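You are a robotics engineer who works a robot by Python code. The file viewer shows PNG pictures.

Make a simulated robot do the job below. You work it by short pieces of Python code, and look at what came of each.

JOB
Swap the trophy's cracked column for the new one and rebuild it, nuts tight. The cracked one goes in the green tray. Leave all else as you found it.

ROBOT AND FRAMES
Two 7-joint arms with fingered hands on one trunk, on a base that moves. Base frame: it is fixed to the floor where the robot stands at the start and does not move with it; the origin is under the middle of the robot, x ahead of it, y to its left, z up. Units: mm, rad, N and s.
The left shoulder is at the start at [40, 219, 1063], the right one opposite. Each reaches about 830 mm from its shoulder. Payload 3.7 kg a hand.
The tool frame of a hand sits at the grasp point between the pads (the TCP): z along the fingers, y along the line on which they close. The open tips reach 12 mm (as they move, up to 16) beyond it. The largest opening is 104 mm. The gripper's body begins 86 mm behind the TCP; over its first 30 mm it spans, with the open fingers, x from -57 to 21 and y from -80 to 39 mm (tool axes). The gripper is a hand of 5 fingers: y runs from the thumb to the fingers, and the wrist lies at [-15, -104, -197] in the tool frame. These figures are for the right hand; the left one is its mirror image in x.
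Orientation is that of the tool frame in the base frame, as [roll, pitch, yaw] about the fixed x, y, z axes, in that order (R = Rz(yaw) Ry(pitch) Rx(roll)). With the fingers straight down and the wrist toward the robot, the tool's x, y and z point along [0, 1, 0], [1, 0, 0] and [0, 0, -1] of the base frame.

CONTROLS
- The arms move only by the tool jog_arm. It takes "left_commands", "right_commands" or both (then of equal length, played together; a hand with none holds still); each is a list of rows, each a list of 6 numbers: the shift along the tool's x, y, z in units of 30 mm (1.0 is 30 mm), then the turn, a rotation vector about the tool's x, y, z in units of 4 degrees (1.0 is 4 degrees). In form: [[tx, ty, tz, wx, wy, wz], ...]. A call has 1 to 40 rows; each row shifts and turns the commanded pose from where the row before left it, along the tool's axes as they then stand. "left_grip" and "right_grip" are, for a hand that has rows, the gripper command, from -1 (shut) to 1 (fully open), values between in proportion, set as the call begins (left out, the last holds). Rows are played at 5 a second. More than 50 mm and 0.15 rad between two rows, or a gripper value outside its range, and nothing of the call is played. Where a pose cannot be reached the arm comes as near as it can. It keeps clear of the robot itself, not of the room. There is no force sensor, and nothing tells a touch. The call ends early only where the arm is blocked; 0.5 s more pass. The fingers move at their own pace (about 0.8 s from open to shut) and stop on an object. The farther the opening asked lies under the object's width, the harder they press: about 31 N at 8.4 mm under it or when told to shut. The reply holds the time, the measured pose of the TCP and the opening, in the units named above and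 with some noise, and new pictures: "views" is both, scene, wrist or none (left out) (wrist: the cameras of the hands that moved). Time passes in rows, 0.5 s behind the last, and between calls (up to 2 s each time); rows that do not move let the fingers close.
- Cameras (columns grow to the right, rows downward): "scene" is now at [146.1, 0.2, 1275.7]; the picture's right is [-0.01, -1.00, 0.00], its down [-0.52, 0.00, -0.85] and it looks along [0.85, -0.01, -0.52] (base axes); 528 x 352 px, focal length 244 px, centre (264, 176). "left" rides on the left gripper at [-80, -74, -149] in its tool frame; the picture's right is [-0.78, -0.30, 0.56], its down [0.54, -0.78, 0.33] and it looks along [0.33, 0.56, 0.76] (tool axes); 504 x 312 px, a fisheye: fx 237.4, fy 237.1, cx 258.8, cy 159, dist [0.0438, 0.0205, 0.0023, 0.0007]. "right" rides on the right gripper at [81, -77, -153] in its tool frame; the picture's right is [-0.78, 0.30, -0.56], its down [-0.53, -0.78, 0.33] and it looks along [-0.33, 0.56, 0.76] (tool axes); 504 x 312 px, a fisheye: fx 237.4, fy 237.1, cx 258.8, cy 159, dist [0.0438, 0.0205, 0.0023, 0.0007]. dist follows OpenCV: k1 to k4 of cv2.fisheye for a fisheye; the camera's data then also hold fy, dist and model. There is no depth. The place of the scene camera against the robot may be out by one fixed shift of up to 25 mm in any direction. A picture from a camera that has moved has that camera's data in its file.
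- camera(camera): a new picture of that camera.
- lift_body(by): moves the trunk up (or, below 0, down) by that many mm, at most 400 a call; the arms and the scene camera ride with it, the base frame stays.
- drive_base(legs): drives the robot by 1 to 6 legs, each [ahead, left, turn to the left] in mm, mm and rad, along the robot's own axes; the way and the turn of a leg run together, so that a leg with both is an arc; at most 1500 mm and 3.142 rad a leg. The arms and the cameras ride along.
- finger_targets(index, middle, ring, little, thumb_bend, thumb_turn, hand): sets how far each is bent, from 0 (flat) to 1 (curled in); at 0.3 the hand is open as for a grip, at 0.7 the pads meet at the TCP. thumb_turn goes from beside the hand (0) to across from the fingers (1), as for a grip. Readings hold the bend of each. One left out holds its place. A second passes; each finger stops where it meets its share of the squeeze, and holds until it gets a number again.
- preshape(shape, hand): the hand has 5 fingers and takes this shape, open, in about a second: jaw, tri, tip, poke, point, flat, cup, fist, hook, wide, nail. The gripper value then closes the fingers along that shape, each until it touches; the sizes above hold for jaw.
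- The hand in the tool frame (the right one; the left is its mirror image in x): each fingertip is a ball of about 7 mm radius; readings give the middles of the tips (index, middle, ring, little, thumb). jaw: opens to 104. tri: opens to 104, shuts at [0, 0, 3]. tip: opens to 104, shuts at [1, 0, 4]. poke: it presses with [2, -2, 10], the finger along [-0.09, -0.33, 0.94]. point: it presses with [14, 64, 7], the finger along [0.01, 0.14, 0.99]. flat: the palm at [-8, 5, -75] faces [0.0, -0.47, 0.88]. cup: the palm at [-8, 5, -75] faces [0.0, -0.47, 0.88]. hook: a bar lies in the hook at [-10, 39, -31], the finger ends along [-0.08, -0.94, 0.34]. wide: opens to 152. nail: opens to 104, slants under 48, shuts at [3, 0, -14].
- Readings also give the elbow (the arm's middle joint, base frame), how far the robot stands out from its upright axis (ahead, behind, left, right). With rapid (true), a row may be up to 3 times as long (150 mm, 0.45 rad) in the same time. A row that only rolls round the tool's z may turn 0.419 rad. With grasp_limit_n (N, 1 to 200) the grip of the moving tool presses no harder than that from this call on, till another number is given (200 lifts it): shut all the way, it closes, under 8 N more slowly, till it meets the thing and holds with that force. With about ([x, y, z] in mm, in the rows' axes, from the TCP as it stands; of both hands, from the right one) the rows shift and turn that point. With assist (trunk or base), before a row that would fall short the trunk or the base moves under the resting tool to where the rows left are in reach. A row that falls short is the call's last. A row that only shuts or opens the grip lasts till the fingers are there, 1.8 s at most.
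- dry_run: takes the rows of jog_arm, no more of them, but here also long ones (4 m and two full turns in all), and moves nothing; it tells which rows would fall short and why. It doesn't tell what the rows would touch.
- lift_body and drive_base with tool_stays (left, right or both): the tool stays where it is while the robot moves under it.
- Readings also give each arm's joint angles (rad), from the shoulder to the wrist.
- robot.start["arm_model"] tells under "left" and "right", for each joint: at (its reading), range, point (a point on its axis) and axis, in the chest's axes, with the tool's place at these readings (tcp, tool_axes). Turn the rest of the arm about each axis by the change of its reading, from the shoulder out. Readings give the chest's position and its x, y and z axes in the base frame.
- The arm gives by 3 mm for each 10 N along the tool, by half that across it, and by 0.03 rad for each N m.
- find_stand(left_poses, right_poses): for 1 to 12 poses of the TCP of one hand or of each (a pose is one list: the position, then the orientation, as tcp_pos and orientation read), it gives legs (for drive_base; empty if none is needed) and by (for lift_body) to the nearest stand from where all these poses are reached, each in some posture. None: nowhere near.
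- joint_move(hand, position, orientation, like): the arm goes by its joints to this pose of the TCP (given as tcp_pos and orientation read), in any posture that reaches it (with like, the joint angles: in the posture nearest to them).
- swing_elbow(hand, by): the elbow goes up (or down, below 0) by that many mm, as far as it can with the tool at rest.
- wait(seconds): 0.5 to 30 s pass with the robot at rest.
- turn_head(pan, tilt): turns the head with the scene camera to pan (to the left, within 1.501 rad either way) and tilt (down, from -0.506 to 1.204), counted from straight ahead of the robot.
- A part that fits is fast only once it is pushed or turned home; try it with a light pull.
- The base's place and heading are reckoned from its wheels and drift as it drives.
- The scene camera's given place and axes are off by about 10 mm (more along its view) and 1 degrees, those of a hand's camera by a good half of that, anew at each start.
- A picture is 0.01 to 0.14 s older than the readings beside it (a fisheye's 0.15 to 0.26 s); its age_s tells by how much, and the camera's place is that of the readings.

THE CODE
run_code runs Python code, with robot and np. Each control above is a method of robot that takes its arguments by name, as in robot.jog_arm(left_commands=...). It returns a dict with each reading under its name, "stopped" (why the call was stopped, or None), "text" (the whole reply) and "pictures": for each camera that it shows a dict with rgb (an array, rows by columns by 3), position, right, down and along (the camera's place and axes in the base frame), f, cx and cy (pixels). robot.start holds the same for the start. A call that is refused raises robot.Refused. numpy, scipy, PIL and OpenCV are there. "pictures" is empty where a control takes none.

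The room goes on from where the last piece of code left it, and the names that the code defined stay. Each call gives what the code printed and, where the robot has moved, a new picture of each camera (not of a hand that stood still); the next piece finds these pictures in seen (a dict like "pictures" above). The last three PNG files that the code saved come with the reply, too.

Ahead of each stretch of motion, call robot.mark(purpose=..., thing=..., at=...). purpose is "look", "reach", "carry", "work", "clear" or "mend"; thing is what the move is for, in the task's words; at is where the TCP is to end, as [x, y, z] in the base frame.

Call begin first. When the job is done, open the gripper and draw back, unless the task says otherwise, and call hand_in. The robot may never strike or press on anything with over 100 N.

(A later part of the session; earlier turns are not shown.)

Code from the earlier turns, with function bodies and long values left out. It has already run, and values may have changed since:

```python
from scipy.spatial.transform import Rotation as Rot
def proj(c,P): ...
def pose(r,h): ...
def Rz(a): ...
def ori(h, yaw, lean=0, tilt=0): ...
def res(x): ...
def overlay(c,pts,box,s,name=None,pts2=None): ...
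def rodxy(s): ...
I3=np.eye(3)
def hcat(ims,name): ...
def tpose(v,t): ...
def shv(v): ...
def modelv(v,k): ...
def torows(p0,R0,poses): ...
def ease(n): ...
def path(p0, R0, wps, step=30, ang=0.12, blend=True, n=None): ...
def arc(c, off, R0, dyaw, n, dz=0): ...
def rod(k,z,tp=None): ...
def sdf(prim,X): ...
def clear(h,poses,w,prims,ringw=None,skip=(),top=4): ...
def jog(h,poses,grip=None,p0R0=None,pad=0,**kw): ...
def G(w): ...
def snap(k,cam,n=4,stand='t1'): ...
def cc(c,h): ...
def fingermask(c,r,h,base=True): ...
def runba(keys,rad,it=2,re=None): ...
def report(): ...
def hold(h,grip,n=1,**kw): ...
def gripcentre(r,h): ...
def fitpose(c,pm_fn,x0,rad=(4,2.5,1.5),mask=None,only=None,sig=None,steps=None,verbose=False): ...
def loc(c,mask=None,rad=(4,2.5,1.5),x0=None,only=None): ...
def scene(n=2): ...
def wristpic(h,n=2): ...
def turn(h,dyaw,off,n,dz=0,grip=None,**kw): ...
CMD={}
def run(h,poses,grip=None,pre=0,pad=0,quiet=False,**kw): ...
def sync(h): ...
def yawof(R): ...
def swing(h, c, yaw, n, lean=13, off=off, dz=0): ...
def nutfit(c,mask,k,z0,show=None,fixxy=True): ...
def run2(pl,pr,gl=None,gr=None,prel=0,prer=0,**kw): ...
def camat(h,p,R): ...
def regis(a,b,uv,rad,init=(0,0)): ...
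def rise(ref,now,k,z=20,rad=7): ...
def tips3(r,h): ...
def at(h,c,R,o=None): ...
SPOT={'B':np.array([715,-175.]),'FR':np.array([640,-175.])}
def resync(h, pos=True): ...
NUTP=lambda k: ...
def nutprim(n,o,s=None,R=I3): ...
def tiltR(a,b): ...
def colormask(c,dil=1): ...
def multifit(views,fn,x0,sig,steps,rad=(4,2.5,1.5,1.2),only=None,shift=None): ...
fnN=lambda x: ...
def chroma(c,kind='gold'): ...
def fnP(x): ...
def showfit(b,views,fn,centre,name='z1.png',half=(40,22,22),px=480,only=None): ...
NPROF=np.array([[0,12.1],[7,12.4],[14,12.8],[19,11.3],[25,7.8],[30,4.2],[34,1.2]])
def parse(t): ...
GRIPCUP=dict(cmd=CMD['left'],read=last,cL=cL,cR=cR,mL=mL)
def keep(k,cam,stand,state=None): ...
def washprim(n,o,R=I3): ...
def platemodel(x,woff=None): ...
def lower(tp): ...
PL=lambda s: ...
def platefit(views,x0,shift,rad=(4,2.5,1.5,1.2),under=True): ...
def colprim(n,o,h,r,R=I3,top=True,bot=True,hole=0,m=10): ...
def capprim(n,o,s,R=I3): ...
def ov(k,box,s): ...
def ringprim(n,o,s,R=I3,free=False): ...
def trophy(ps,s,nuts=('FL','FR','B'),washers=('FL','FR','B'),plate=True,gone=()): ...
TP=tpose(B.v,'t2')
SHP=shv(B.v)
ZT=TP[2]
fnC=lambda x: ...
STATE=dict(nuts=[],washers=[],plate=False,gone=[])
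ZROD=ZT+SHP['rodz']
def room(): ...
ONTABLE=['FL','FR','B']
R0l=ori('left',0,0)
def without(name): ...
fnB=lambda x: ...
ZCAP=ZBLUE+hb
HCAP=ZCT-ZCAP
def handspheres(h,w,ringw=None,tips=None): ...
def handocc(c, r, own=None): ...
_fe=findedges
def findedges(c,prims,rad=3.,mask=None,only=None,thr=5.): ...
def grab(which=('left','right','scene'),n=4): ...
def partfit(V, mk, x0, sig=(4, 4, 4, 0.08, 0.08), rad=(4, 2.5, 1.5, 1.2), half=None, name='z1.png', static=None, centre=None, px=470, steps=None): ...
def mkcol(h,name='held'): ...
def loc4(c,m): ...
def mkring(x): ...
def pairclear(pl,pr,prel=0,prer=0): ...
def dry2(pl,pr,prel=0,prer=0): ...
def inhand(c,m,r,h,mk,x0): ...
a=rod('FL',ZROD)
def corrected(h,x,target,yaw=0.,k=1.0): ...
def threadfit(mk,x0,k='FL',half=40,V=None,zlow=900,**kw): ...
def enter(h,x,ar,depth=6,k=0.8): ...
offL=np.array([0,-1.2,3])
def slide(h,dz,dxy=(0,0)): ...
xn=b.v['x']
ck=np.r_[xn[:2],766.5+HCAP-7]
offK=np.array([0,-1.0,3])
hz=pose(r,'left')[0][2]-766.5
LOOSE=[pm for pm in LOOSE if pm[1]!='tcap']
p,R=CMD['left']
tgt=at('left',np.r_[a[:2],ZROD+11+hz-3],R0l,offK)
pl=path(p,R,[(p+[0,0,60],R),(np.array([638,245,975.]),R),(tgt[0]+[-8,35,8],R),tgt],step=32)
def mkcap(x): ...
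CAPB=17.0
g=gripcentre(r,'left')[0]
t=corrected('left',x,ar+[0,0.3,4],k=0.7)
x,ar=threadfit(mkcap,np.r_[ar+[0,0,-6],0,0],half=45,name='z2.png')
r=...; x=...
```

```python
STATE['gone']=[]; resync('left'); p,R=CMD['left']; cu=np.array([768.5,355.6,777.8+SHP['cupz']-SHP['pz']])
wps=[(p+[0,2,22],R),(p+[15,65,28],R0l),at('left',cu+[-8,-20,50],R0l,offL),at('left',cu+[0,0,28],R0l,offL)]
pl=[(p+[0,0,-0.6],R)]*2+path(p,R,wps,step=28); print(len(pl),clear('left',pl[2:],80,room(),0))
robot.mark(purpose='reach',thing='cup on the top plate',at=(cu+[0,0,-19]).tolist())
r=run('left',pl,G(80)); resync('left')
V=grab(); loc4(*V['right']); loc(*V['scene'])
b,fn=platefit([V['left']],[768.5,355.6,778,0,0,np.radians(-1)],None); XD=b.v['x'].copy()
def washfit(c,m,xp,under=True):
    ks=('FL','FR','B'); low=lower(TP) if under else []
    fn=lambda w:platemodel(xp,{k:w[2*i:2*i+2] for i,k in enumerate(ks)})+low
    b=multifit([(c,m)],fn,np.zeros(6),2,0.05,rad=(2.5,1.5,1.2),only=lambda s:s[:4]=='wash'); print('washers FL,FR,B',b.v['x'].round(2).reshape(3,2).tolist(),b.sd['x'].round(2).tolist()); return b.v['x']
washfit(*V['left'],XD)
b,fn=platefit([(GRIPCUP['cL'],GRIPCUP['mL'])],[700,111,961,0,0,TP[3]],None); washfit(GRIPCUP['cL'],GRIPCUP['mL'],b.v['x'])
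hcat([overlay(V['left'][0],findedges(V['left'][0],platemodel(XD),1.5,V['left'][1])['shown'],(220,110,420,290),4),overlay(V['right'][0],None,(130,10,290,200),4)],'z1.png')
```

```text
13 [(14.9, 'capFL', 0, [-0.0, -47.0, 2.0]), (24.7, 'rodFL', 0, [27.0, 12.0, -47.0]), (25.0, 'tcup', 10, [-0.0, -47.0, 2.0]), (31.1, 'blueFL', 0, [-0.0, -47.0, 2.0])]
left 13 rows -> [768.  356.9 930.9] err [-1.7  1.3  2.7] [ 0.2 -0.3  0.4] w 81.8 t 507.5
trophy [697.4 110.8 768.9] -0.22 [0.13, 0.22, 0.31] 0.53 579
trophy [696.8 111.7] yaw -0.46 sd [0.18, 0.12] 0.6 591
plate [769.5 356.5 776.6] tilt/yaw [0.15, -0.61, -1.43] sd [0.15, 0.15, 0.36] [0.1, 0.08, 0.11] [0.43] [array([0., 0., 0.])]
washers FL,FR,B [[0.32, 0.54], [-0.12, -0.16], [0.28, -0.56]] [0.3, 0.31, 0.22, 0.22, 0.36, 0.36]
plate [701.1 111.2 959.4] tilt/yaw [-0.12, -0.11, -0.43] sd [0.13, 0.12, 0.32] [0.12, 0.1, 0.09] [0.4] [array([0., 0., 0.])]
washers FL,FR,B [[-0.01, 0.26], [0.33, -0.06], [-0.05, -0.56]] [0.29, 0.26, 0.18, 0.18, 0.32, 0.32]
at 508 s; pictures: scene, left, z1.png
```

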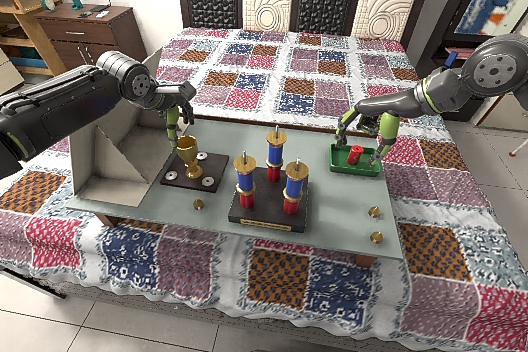

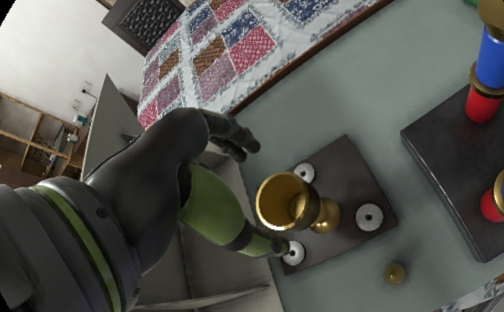

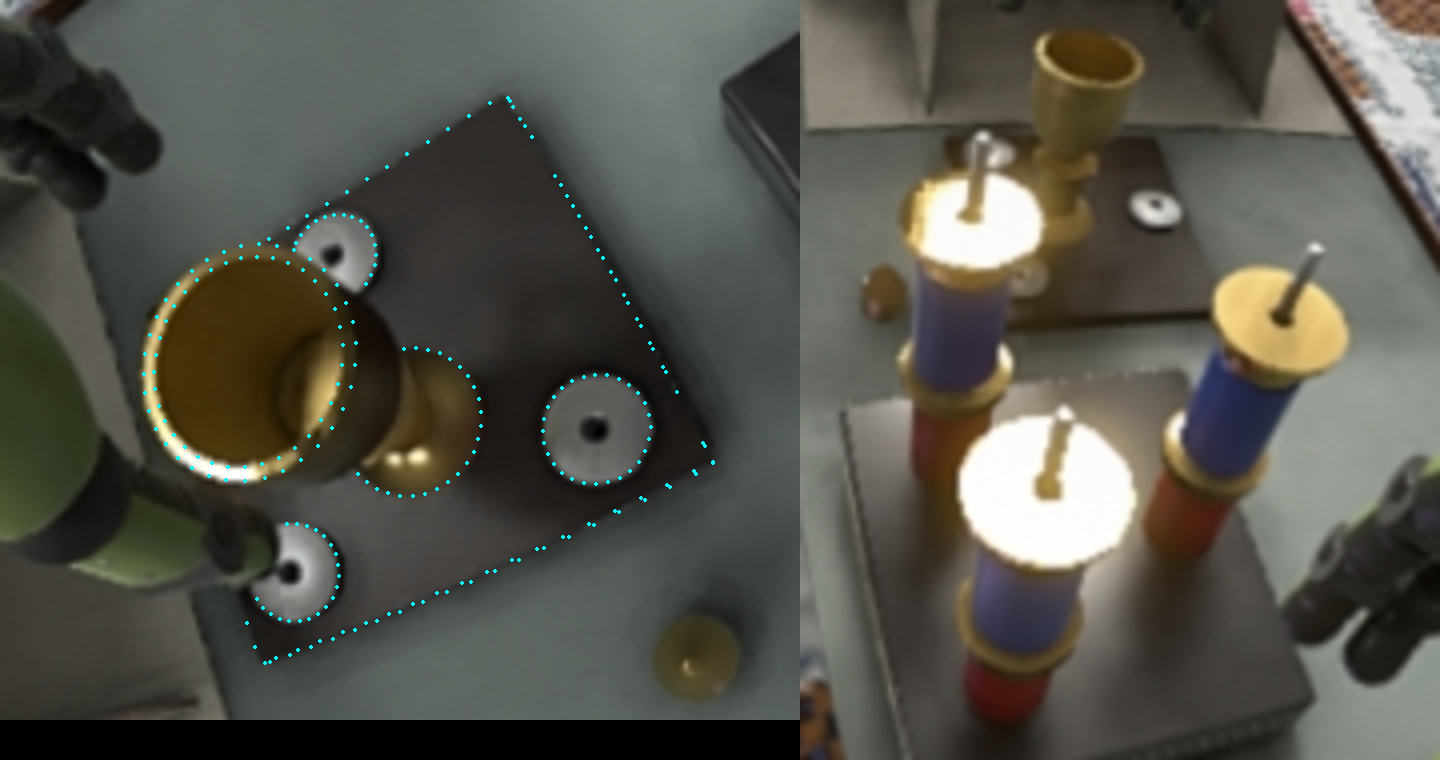

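```python
offC=np.array([0,-1.8,3]); cg=np.array([767.3,356.4,875.5])
r=run('left',path(*CMD['left'],[at('left',cg,R0l,offC)],step=14))
r=hold('left',-1,grasp_limit_n=22); print(gripcentre(r,'left')); hz=pose(r,'left')[0][2]-766.5
LOOSE=[pm for pm in LOOSE if pm[1] not in ('tplate','tcup','twashFL','twashFR','twashB')]
p,R=CMD['left']; Rp=Rz(np.radians(1.0))@R
tp_=np.array([TP[0]+1.8,TP[1],ZROD+13+hz])
robot.mark(purpose='carry',thing='top plate with the cup back onto the rods',at=(tp_-[0,0,47]).tolist())
pl=path(p,R,[(p+[0,0,30],R)],step=12)[:-1]
pl+=path(*pl[-1],[(np.array([764,350,1040.]),R),(np.array([752,310,tp_[2]+4]),Rp),(tp_+[8,40,4],Rp),(tp_,Rp)],step=28)
print(len(pl),clear('left',pl,60,room(),0),pairclear(pl,[])[-3:])
def plateclear(pl,dzp):
    out=[]
    for q,_ in pl:
        o=q-[1.8,0,dzp]; bx=('box','p',I3,o+[16.7,0,5.5],[74.7,84.6,5.5]); pts=np.array([rod(k,z) for k in ('FL','B','FR') for z in np.arange(800,986,5)]); rr=np.where(pts[:,2]>951,3,25.5)
        out.append(round(float((sdf(bx,pts)-rr).min())))
    return out
print(plateclear(pl,hz))
r=run('left',pl); resync('left'); print(tips3(r,'left'))
def mkplate(x): return platemodel(x)
def platejoint(x0,V=None,name='z1.png'):
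    V=grab() if V is None else V
    x,b=partfit(V,mkplate,x0,sig=(5,5,5,0.05,0.05,0.05),half=130,name=name,px=520)
    R=Rot.from_rotvec([x[3],x[4],0]).as_matrix()@Rz(x[5])
    print('holes-rods',{k:(x[:3]+R@np.r_[xy,-SHP['pt']]-rod(k,ZROD)).round(1).tolist() for k,xy in rodxy(SHP).items()}); return x
p,R=pose(r,'left'); x=platejoint([p[0]-1.8,p[1],p[2]-hz+11.1,0,0,TP[3]])
```

```text
left 5 rows -> [769.2 356.9 878.8] err [0.1 0.5 0.3] [ 0.2 -0.1  0. ] w 81.8 t 509.0
left grip -> 42.9 [768.8 355.8 876.5] [[-8.9, 28.4, 3.4], [8.0, 28.3, 3.3], [-0.2, -34.6, 3.7]] t 511.7
(array([766.3, 355.2]), np.float64(25.04327312335031), array([873.1, 873.3, 872.7]))
20 [(79.1, 'easel', 0, [15.0, -104.0, -197.0]), (92.6, 'rodFL', 0, [-81.0, -77.0, -153.0]), (94.5, 'capFL', 0, [-81.0, -77.0, -153.0]), (106.2, 'table', 0, [-9.0, 37.0, 4.0])] [116, 99, 90]
[87, 87, 87, 86, 84, 83, 81, 79, 72, 60, 55, 47, 27, 16, 14, 14, 14, 13, 11, 10]
left 20 rows -> [ 701.2  110.8 1109.3] err [ 1.2 -0.5  1. ] [-0.   0.1 -0.1] w 42.5 t 516.6
[[-8.9, 28.4, 3.4], [8.0, 28.3, 3.3], [-1.5, -35.8, 3.0]]
part [ 697.5  108.  1008.3] tilt [-0.98, -0.38, -1.22] sd [0.24, 0.22, 0.37] [0.1, 0.11, 0.1] rms [0.63, 0.4, 0.71, 0.52, 0.5, 0.65]
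holes-rods {'FL': [0.1, -3.1, 10.6], 'FR': [-1.5, -3.0, 12.6], 'B': [-0.7, -4.4, 12.3]}
at 517 s; pictures: scene, left, z1.png
```

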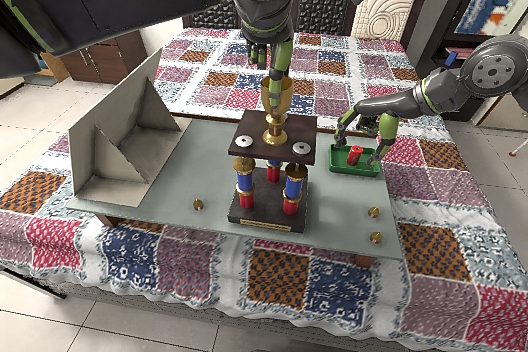

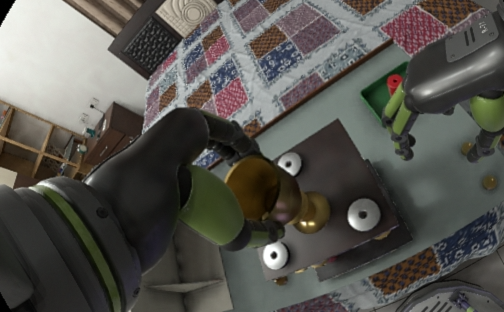

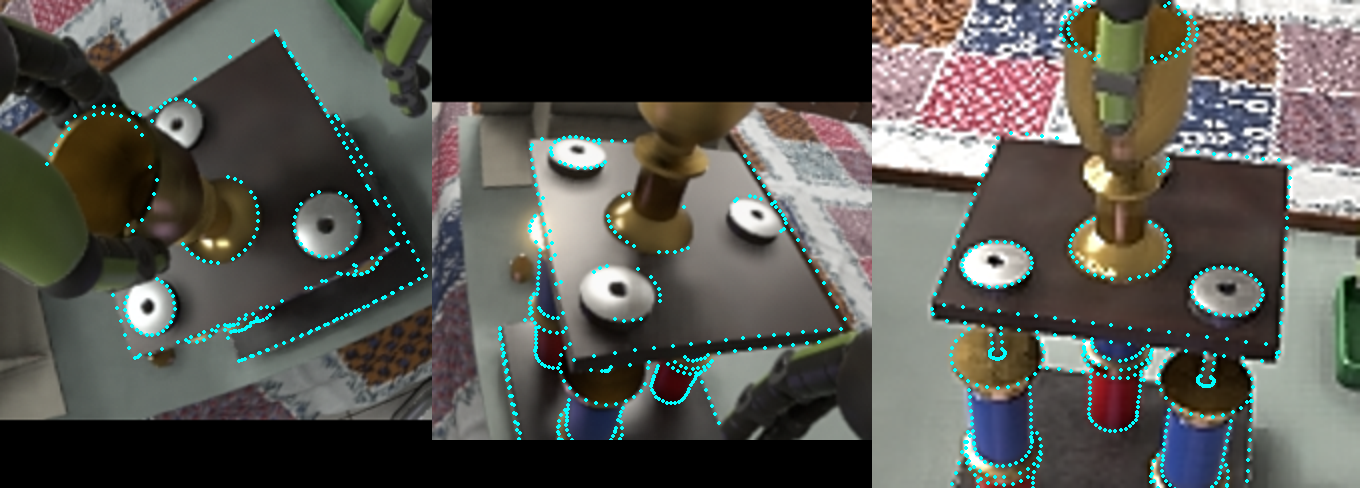

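```python
import inspect
np.set_printoptions(precision=3,suppress=True)
print(x,TP,SHP['pt'])
t=corrected('left',x,[TP[0],TP[1],ZROD+11.1+3.5],yaw=TP[3]-x[5])
print(t[0]-CMD['left'][0], np.degrees(Rot.from_matrix(t[1]@CMD['left'][1].T).as_rotvec()))
robot.mark(purpose='carry',thing="trophy's top plate with the cup, onto the rods",at=[float(v) for v in t[0]-[0,0,38]])
r=run('left',path(*CMD['left'],[t],n=3))
x0=np.r_[TP[0],TP[1],ZROD+14.6,0,0,TP[3]]
x=platejoint(x0)
print(x[:3],np.degrees(x[3:]))
```

```text
[ 697.473  107.989 1008.275   -0.017   -0.007   -0.021] [698.235 111.279 768.223  -0.008] 11.099106634369345
[ 1.421  1.621 -8.34 ] [0.978 0.389 0.784]
left 3 rows -> [ 701.3  112.6 1100.1] err [-1.321  0.179 -0.86 ] [ 0.161 -0.077 -0.266] w 42.4 t 517.6
part [696.894 111.278 997.806] tilt [0.01, 0.96, -0.91] sd [0.23, 0.24, 0.38] [0.09, 0.09, 0.09] rms [0.46, 0.39, 0.49, 0.57, 0.39, 0.59]
holes-rods {'FL': [-1.0, 0.3, 1.9], 'FR': [-2.0, 0.3, 1.9], 'B': [-1.5, -0.5, 0.3]}
[696.894 111.278 997.806] [ 0.007  0.958 -0.914]
at 518 s; pictures: scene, left, z1.png
```

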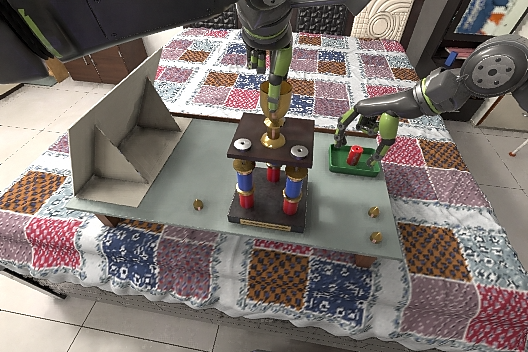

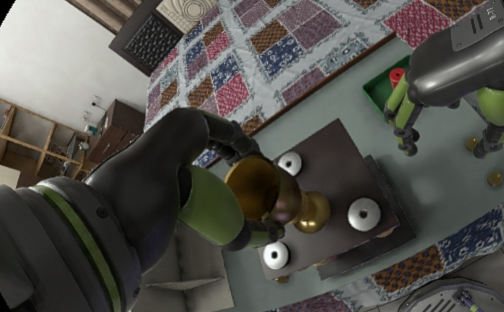

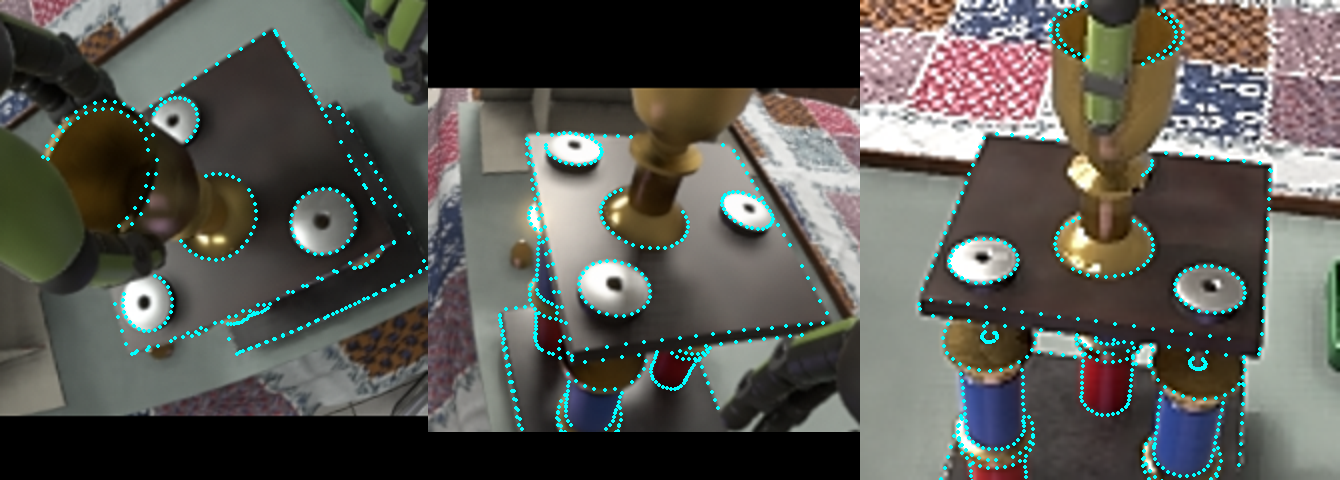

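```python
xs=[x]
for i in range(2):
    xx=platejoint(x,V=grab(n=6)); xs.append(xx)
xm=np.mean(xs,0); print(xm[:3],np.degrees(xm[3:]))
```

```text
part [696.788 112.04  997.998] tilt [0.26, 1.02, -0.84] sd [0.23, 0.23, 0.38] [0.09, 0.09, 0.09] rms [0.44, 0.43, 0.58, 0.52, 0.42, 0.66]
holes-rods {'FL': [-1.2, 1.0, 2.4], 'FR': [-2.0, 1.0, 1.9], 'B': [-1.7, 0.3, 0.4]}
part [696.78  112.006 998.032] tilt [0.26, 1.02, -0.84] sd [0.23, 0.23, 0.38] [0.09, 0.09, 0.09] rms [0.43, 0.4, 0.58, 0.57, 0.41, 0.66]
holes-rods {'FL': [-1.2, 1.0, 2.4], 'FR': [-2.0, 1.0, 2.0], 'B': [-1.7, 0.3, 0.4]}
[696.821 111.775 997.945] [ 0.177  1.    -0.866]
at 518 s; pictures: z1.png
```

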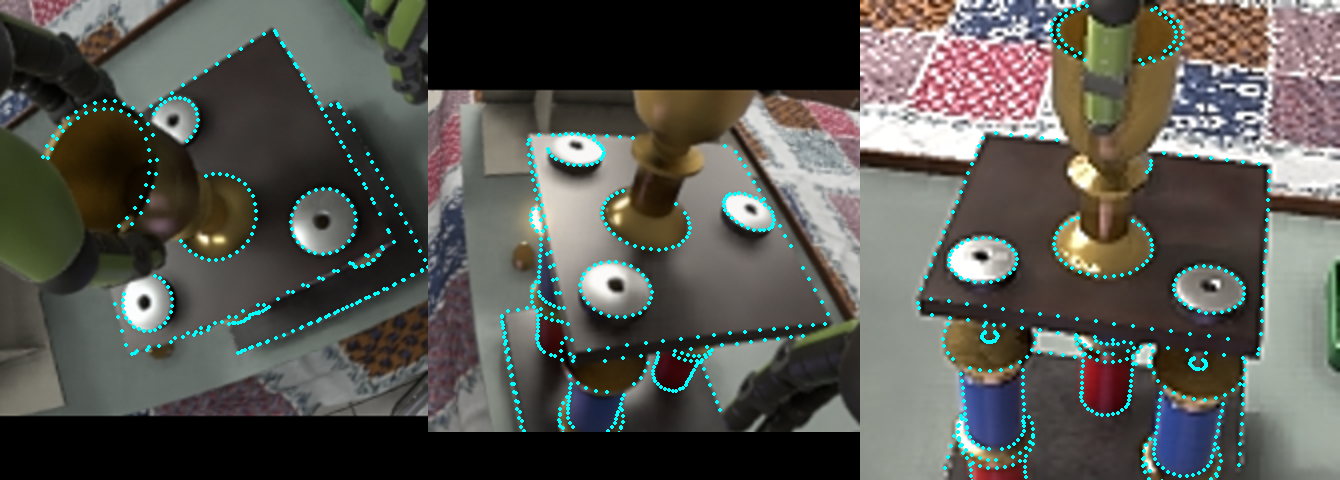

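```python
xm=np.mean(xs[1:],0)
t=corrected('left',xm,[TP[0]+0.1,TP[1],ZROD+11.1+1.5],yaw=(TP[3]-xm[5])*0.8,k=0.8)
print(t[0]-CMD['left'][0])
t2=(t[0]+[0,0,-7.5],t[1])
pl=path(*CMD['left'],[t],n=2)+path(*t,[t2],n=3)
r=run('left',pl)
x0=np.r_[TP[0],TP[1],ZROD+11.1-6,0,0,TP[3]]
x=platejoint(x0)
print(x[:3],np.degrees(x[3:]))
```

```text
[ 0.089 -0.354 -0.035]
left 5 rows -> [ 700.6  112.9 1092.4] err [-2.111  0.833 -1.025] [-0.008 -0.026 -0.085] w 42.4 t 519.7
part [697.911 111.506 990.651] tilt [-0.01, 0.24, -0.43] sd [0.22, 0.23, 0.4] [0.09, 0.09, 0.09] rms [0.42, 0.42, 0.56, 0.58, 0.45, 0.65]
holes-rods {'FL': [-0.4, 0.2, -5.7], 'FR': [-0.4, 0.2, -5.6], 'B': [-0.4, 0.2, -6.0]}
[697.911 111.506 990.651] [-0.014  0.236 -0.433]
at 520 s; pictures: scene, left, z1.png
```

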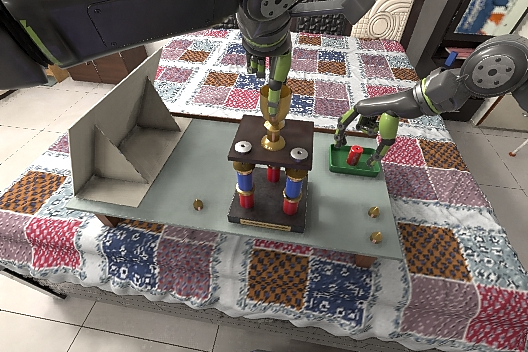

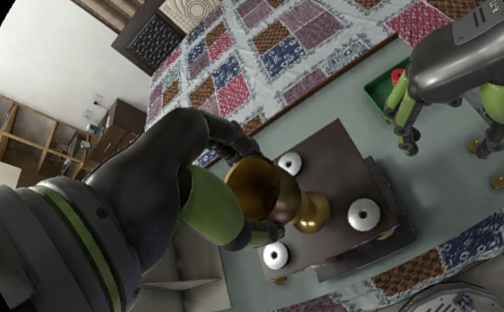

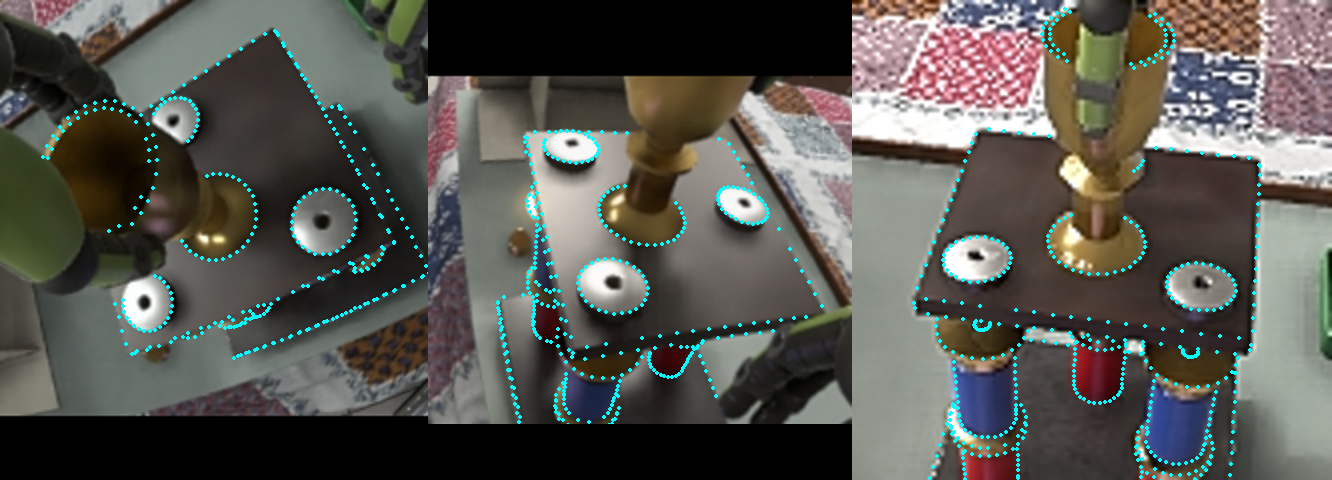

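```python
p,R=CMD['left']
r=run('left',path(p,R,[(p+[0.2,-0.1,-17],R)],step=6))
x0=np.r_[TP[0],TP[1],x[2]-17,0,0,TP[3]]
x=platejoint(x0)
print(x[:3],np.degrees(x[3:]))
```

```text
left 4 rows -> [ 701.3  110.8 1075.2] err [-1.611 -1.167 -1.225] [ 0.11  -0.136 -0.087] w 42.4 t 520.7
part [697.547 111.103 974.21 ] tilt [0.02, -0.06, -0.5] sd [0.17, 0.18, 0.28] [0.09, 0.09, 0.09] rms [0.44, 0.54, 0.5, 0.67, 0.36, 0.62]
holes-rods {'FL': [-0.6, -0.1, -22.2], 'FR': [-0.7, -0.1, -22.3], 'B': [-0.7, -0.2, -22.1]}
[697.547 111.103 974.21 ] [ 0.02  -0.065 -0.5  ]
at 521 s; pictures: scene, left, z1.png
```

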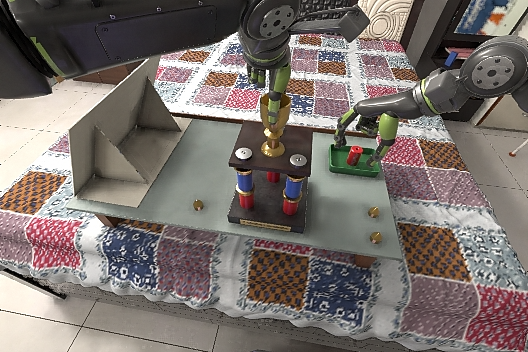

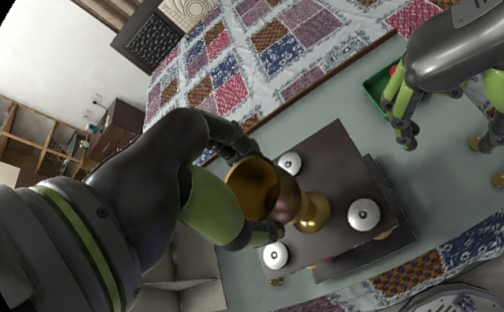

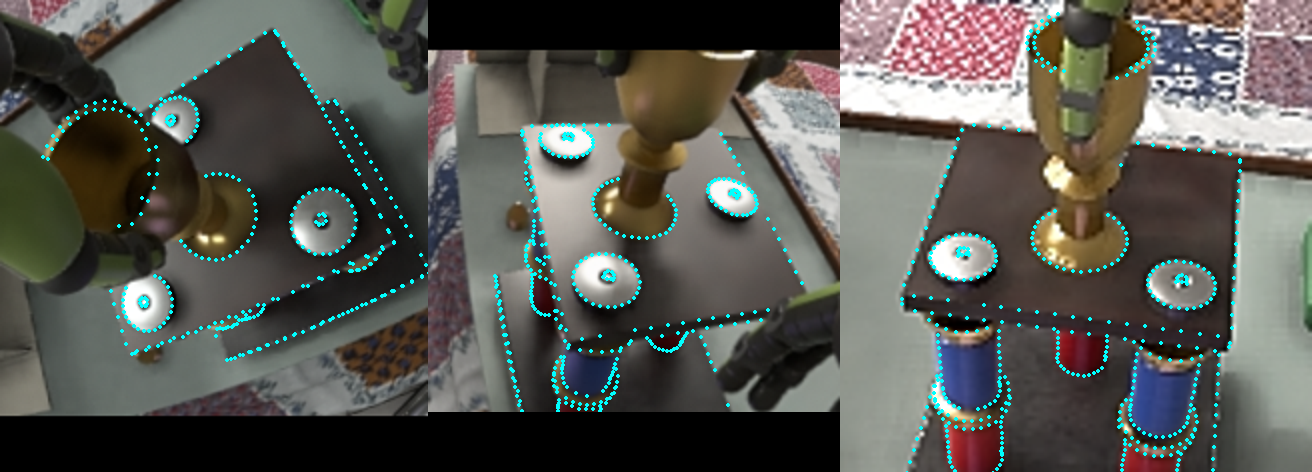

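```python
p,R=CMD['left']
r=run('left',path(p,R,[(p+[0.5,0.1,-13.8],R)],step=6))
x0=np.r_[TP[0],TP[1],961.9,0,0,TP[3]]
x=platejoint(x0)
print(x[:3],np.degrees(x[3:]))
print(SPOT,ONTABLE,LOOSE,STATE)
```

```text
left 4 rows -> [ 701.7  112.7 1062. ] err [-1.711  0.633 -0.625] [-0.004 -0.14  -0.087] w 42.4 t 521.8
part [698.843 111.663 962.109] tilt [-0.01, 0.0, -0.39] sd [0.15, 0.16, 0.28] [0.08, 0.08, 0.08] rms [0.43, 0.46, 0.46, 0.66, 0.29, 0.58]
holes-rods {'FL': [0.6, 0.4, -34.3], 'FR': [0.7, 0.4, -34.3], 'B': [0.6, 0.4, -34.3]}
[698.843 111.663 962.109] [-0.006  0.001 -0.392]
{'B': array([ 714., -178.]), 'FR': array([ 637., -172.]), 'FL': array([655.205, 305.285]), 'cap': array([631.3, 246.8]), 'blue': array([628.5, 378.6])} ['FL', 'FR', 'B'] [('rev', 'cracked', array([ 904.7, -130. ,  771. ]), array([[1., 0., 0.],
       [0., 1., 0.],
       [0., 0., 1.]]), array([[ 0. , 17.4],
       [57.2, 17.4]]), {'m': 10, 'circ': [(0.2, 17.4), (57.2, 17.4)], 'mc': 28})] {'nuts': [], 'washers': [], 'plate': False, 'gone': []}
at 522 s; pictures: scene, left, z1.png
```

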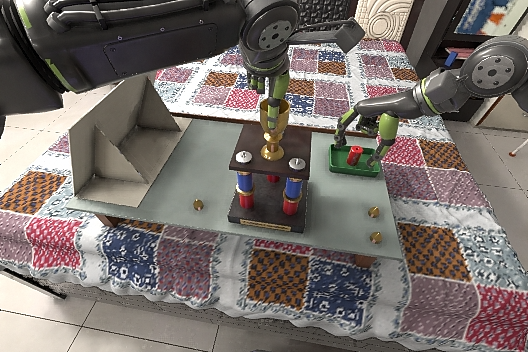

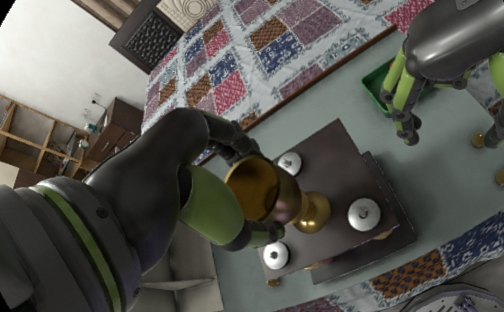

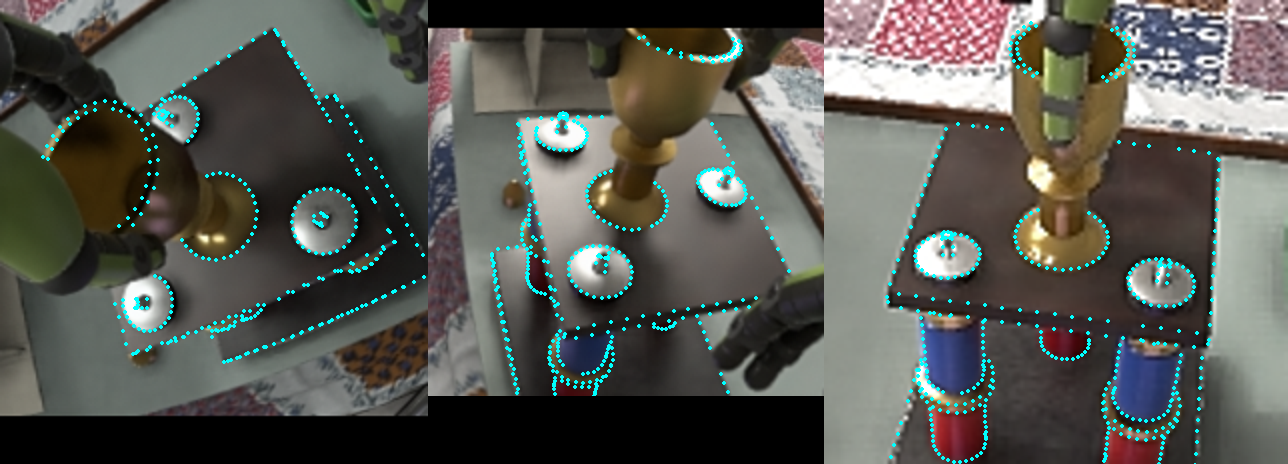

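```python
STATE.update(washers=['FL','FR','B'],plate=True)
p,R=CMD['left']
Rv=ori('left',-50,13)
pl=path(p,R,[(p+[0,0,42],R),(p+[-3,55,50],ori('left',-14,4)),(np.array([692,235,1070.]),ori('left',-38,10)),(np.array([690,280,975.]),Rv)],step=32)
print(len(pl),clear('left',pl,80,room(),0))
pr0,Rr0=CMD['right']
Rn=ori('right',45,13)
cB=np.r_[SPOT['B'],781.5]
pre=at('right',cB+[0,0,42],Rn)
pr=path(pr0,Rr0,[(np.array([705,-150,940.]),Rn),pre],step=32)
print(len(pr),clear('right',pr+[at('right',cB,Rn)],50,room(),0))
print(pairclear(pl,pr,2,0))
dry2(pl,pr+path(*pre,[at('right',cB,Rn)]),2,0)
print(NPROF)
```

```text
13 [(6.0, 'cup', 0, [-0.0, -47.0, 2.0]), (36.5, 'plate', 11, [-9.0, 47.0, 4.0]), (55.8, 'capFL', 12, [-9.0, 47.0, 4.0]), (58.1, 'washFL', 11, [-9.0, 47.0, 4.0])]
9 [(3.8, 'table', 9, [-9.0, 32.0, 4.0]), (12.4, 'tnutB', 9, [9.0, 32.0, 4.0]), (41.3, 'tnutFR', 9, [0.0, -36.0, -7.0]), (67.1, 'plate', 0, [9.0, 32.0, 4.0])]
[80, 107, 142, 188, 245, 296, 328, 351, 367, 378, 385, 389, 395, 397, 398]
['every row is in reach']
[[ 0.  12.1]
 [ 7.  12.4]
 [14.  12.8]
 [19.  11.3]
 [25.   7.8]
 [30.   4.2]
 [34.   1.2]]
at 522 s; pictures: scene
```

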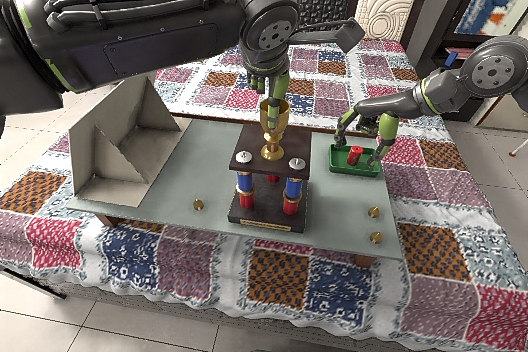

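```python
robot.mark(purpose='clear',thing="trophy's cup (left hand lets go); right hand reaches for a nut",at=[690.,280.,975.])
cB=np.r_[SPOT['B'],780.5]
pre=at('right',cB+[0,0,45],Rn)
pr=path(pr0,Rr0,[(np.array([705,-150,940.]),Rn),pre],n=14)
r=run2(pl,pr,G(84),G(50),3,2)
V=grab()
```

```text
left 16 rows -> [689.5 281.1 974.2] err [-0.5  1.1 -0.8] [0.101 0.018 0.029] w 83.4 t 526.8
right 16 rows -> [ 712.8 -178.7  830.3] err [-0.899  0.555  1.877] [-0.379  0.063  0.175] w 49.1 t 526.8
at 527 s; pictures: scene, right, left
```

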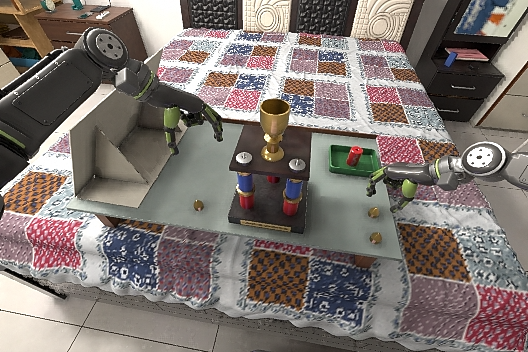

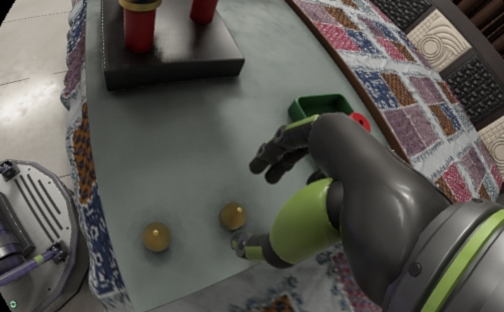

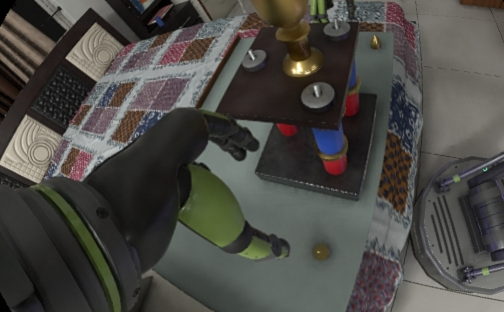

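```python
def tnut(V,k,which,z0=None,name='z1.png'):
    views=[V[w] for w in which]
    fn=lambda x:[nutprim('n',x,None)]
    out=[];ims=[]
    for w in which:
        c,m=V[w]
        x,sd,rms,n=fitpose(c,fn,np.r_[SPOT[k],ZT if z0 is None else z0],(4,2.5,1.5),m,None,[6,6,0.5])
        print(k,w,x,sd,rms,n); out.append(x)
        u,v=proj(c,x+[0,0,12]); ims.append(overlay(c,findedges(c,fn(x),1.5,m)['shown'],(int(u)-30,int(v)-30,int(u)+30,int(v)+30),7))
    hcat(ims,name); return out
tnut(V,'B',['right','scene']); tnut(V,'FR',['right','scene'],name='z2.png'); tnut(V,'FL',['left','scene'],name='z3.png')
for w in V: loc4(*V[w])
```

```text
B right [ 714.209 -176.828  768.222] [0.846 0.306 0.499] 0.13 23
B scene [ 711.691 -176.05   768.2  ] [0.929 0.691 0.499] 0.84 56
FR right [ 637.602 -172.225  768.225] [0.491 0.407 0.5  ] 0.47 25
FR scene [ 631.171 -167.47   768.19 ] [0.582 0.474 0.499] 0.43 56
FL left [656.711 305.201 768.22 ] [0.838 0.53  0.5  ] 0.38 32
FL scene [651.248 302.798 768.214] [0.635 0.511 0.499] 0.52 59
trophy [698.781 112.536 769.262] -0.47 [0.12, 0.2, 0.25] 0.72 492
trophy [698.673 112.259 769.13 ] -0.37 [0.3, 0.76, 0.57] 0.73 138
trophy [696.887 112.33  768.784] -0.26 [0.44, 0.13, 0.45] 0.51 568
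at 527 s; pictures: z1.png, z2.png, z3.png
```

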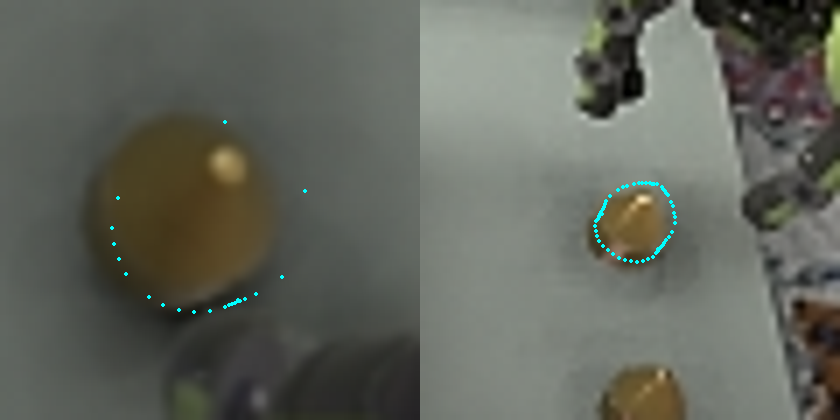

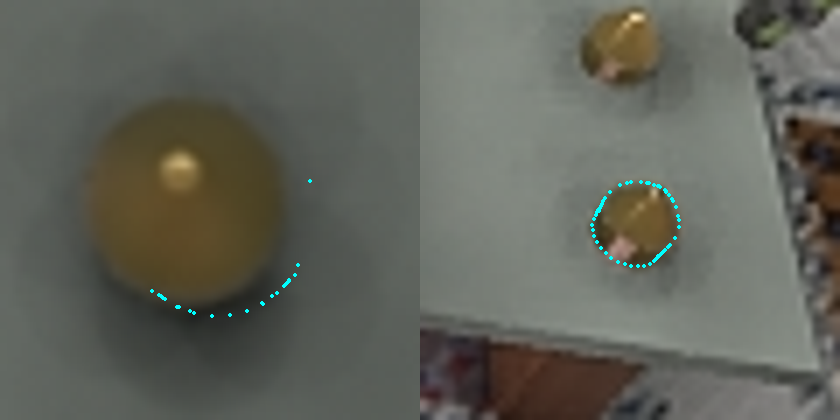

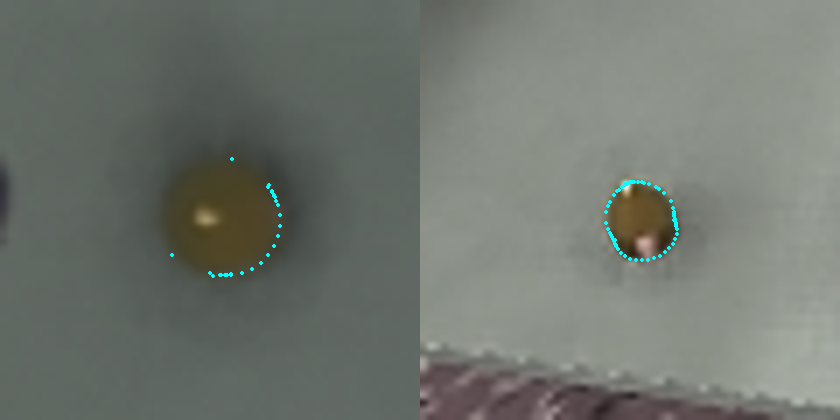

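```python
print(V['right'][0].keys())
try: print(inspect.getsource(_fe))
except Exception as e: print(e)
def yellow(c):
    a=np.asarray(c['rgb']).astype(float); y=np.clip((a[...,0]-a[...,2])*3+60,0,255)
    d={k:v for k,v in c.items() if not k.startswith('_')}; d['rgb']=np.repeat(y[...,None],3,2); return d
VY={w:(yellow(V[w][0]),V[w][1]) for w in V}
tnut(VY,'B',['right','scene']); tnut(VY,'FR',['right','scene'],name='z2.png'); tnut(VY,'FL',['left','scene'],name='z3.png')
```

```text
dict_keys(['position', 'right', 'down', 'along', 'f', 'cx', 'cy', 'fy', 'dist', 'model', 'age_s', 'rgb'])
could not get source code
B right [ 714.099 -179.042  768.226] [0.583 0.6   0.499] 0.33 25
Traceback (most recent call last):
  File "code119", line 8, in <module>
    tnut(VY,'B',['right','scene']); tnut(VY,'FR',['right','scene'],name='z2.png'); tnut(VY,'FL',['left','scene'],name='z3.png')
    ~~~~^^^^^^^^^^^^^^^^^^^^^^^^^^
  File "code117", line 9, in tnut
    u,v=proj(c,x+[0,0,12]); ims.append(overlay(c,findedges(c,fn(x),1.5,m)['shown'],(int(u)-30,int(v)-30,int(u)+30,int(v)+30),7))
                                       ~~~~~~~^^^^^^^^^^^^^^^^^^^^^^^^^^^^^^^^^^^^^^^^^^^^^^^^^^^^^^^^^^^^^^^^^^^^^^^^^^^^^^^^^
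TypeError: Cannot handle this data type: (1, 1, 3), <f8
at 527 s; pictures: none, as the robot has not moved
```

```python
def yellow(c):
    a=np.asarray(c['rgb']).astype(float); y=np.clip((a[...,0]-a[...,2])*3+60,0,255).astype(np.uint8)
    d=dict(c); d['rgb']=np.repeat(y[...,None],3,2); return d
VY={w:(yellow(V[w][0]),V[w][1]) for w in V}
tnut(VY,'B',['right','scene']); tnut(VY,'FR',['right','scene'],name='z2.png'); tnut(VY,'FL',['left','scene'],name='z3.png')
```

```text
B right [ 714.099 -179.042  768.226] [0.583 0.6   0.499] 0.33 25
B scene [ 707.559 -172.375  768.121] [0.705 0.52  0.498] 0.79 58
FR right [ 634.636 -168.768  768.217] [0.215 0.192 0.499] 0.3 30
FR scene [ 630.143 -167.359  768.125] [0.585 0.505 0.499] 0.89 56
FL left [657.34  304.945 768.22 ] [0.361 0.301 0.5  ] 0.24 32
FL scene [651.139 303.305 768.148] [0.71  0.566 0.499] 1.08 59
at 527 s; pictures: z1.png, z2.png, z3.png
```

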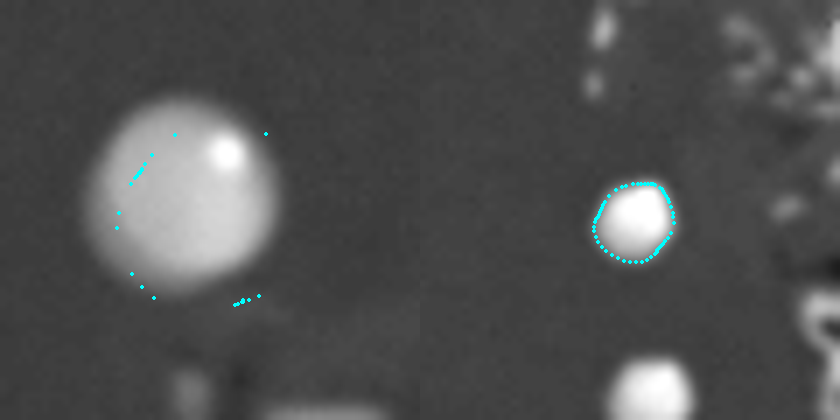

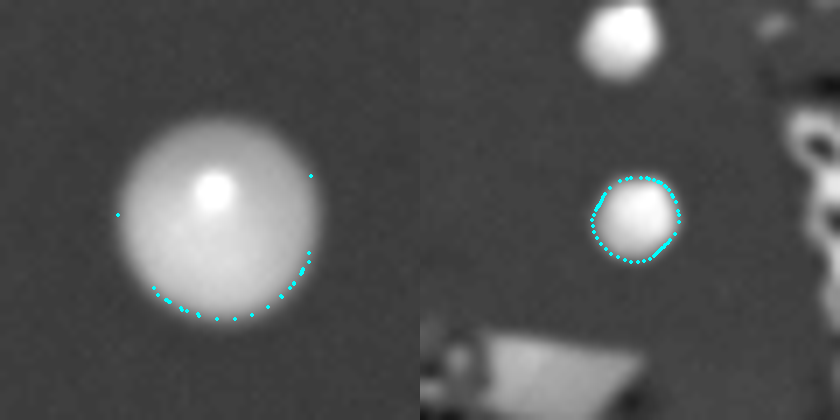

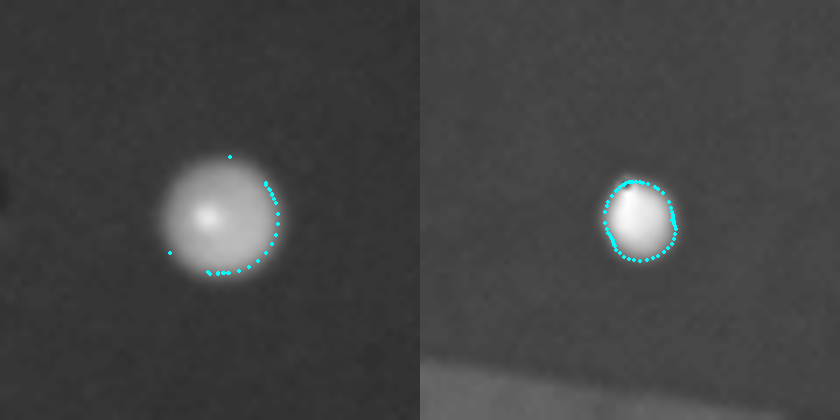

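```python
import cv2
from scipy.optimize import least_squares
_th=np.linspace(0,2*np.pi,48,endpoint=False)
NPTS=np.array([[r_*np.cos(t),r_*np.sin(t),z_] for z_,r_ in NPROF for t in _th])
DIRS=np.c_[np.cos(_th),np.sin(_th)]
def blob(c,uv,half=28,up=6):
    a=np.asarray(c['rgb']).astype(float); y=a[...,0]-a[...,2]
    u,v=int(round(uv[0])),int(round(uv[1])); sub=y[v-half:v+half,u-half:u+half]
    S=cv2.resize(sub,None,fx=up,fy=up,interpolation=cv2.INTER_CUBIC)
    bg=np.median(S[[0,-1]]); fg=np.percentile(S[(half-6)*up:(half+6)*up,(half-6)*up:(half+6)*up],50)
    M=(S>bg+0.45*(fg-bg)).astype(np.uint8); n,lab,st,cen=cv2.connectedComponentsWithStats(M)
    j=min([i for i in range(1,n) if st[i,4]>30*up*up],key=lambda i:np.linalg.norm(cen[i]-half*up))
    yy,xx=np.nonzero(lab==j); return np.c_[(xx+.5)/up-.5+u-half,(yy+.5)/up-.5+v-half]
def silfit(c,x0):
    P=blob(c,proj(c,np.array(x0)+[0,0,12])); s=(P@DIRS.T).max(0)
    f=lambda q:(proj(c,NPTS+[q[0],q[1],x0[2]])@DIRS.T).max(0)+q[2]-s
    o=least_squares(f,[x0[0],x0[1],0]); return o.x,np.sqrt(np.mean(o.fun**2))
for k,ws in (('B',['right','scene']),('FR',['right','scene']),('FL',['left','scene'])):
    for w in ws: print(k,w,SPOT[k],*silfit(V[w][0],np.r_[SPOT[k],ZT]))
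```

```text
B right [ 714. -178.] [ 711.323 -174.358   -1.255] 0.6301149492031559
B scene [ 714. -178.] [ 708.381 -173.003    0.28 ] 0.10956230297574875
FR right [ 637. -172.] [ 634.465 -169.446   -0.714] 0.12098948124294964
FR scene [ 637. -172.] [ 630.898 -167.942    0.113] 0.12869657612121252
FL left [655.205 305.285] [655.947 305.415  -0.365] 0.12566973161623865
FL scene [655.205 305.285] [652.23  304.03    0.512] 0.1324499212717918
at 527 s; pictures: none, as the robot has not moved
```

```python
SPOT['B']=np.array([712.,-174.6]); SPOT['FR']=np.array([634.8,-169.5]); SPOT['FL']=np.array([655.6,305.3])
cB=np.r_[SPOT['B'],779.5]
g=at('right',cB,Rn)
robot.mark(purpose='reach',thing='rear nut on the table',at=[float(v) for v in g[0]])
r=run('right',path(*CMD['right'],[(g[0]+[0,0,22],Rn),g],step=16),G(46))
r=hold('right',-1,grasp_limit_n=7)
print(gripcentre(r,'right'))
```

```text
right 4 rows -> [ 711.4 -174.1  783.2] err [-0.299  1.755  0.777] [-0.379  0.063  0.175] w 46.0 t 527.9
right grip -> 17.7 [ 711.2 -173.9  783.6] [[9.7, 13.0, 3.6], [-8.8, 17.2, 3.8], [-0.2, -17.2, 2.2]] t 529.8
(array([ 712.982, -175.18 ]), np.float64(10.727462170106882), array([782.176, 777.871, 781.487]))
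at 530 s; pictures: scene, right
```

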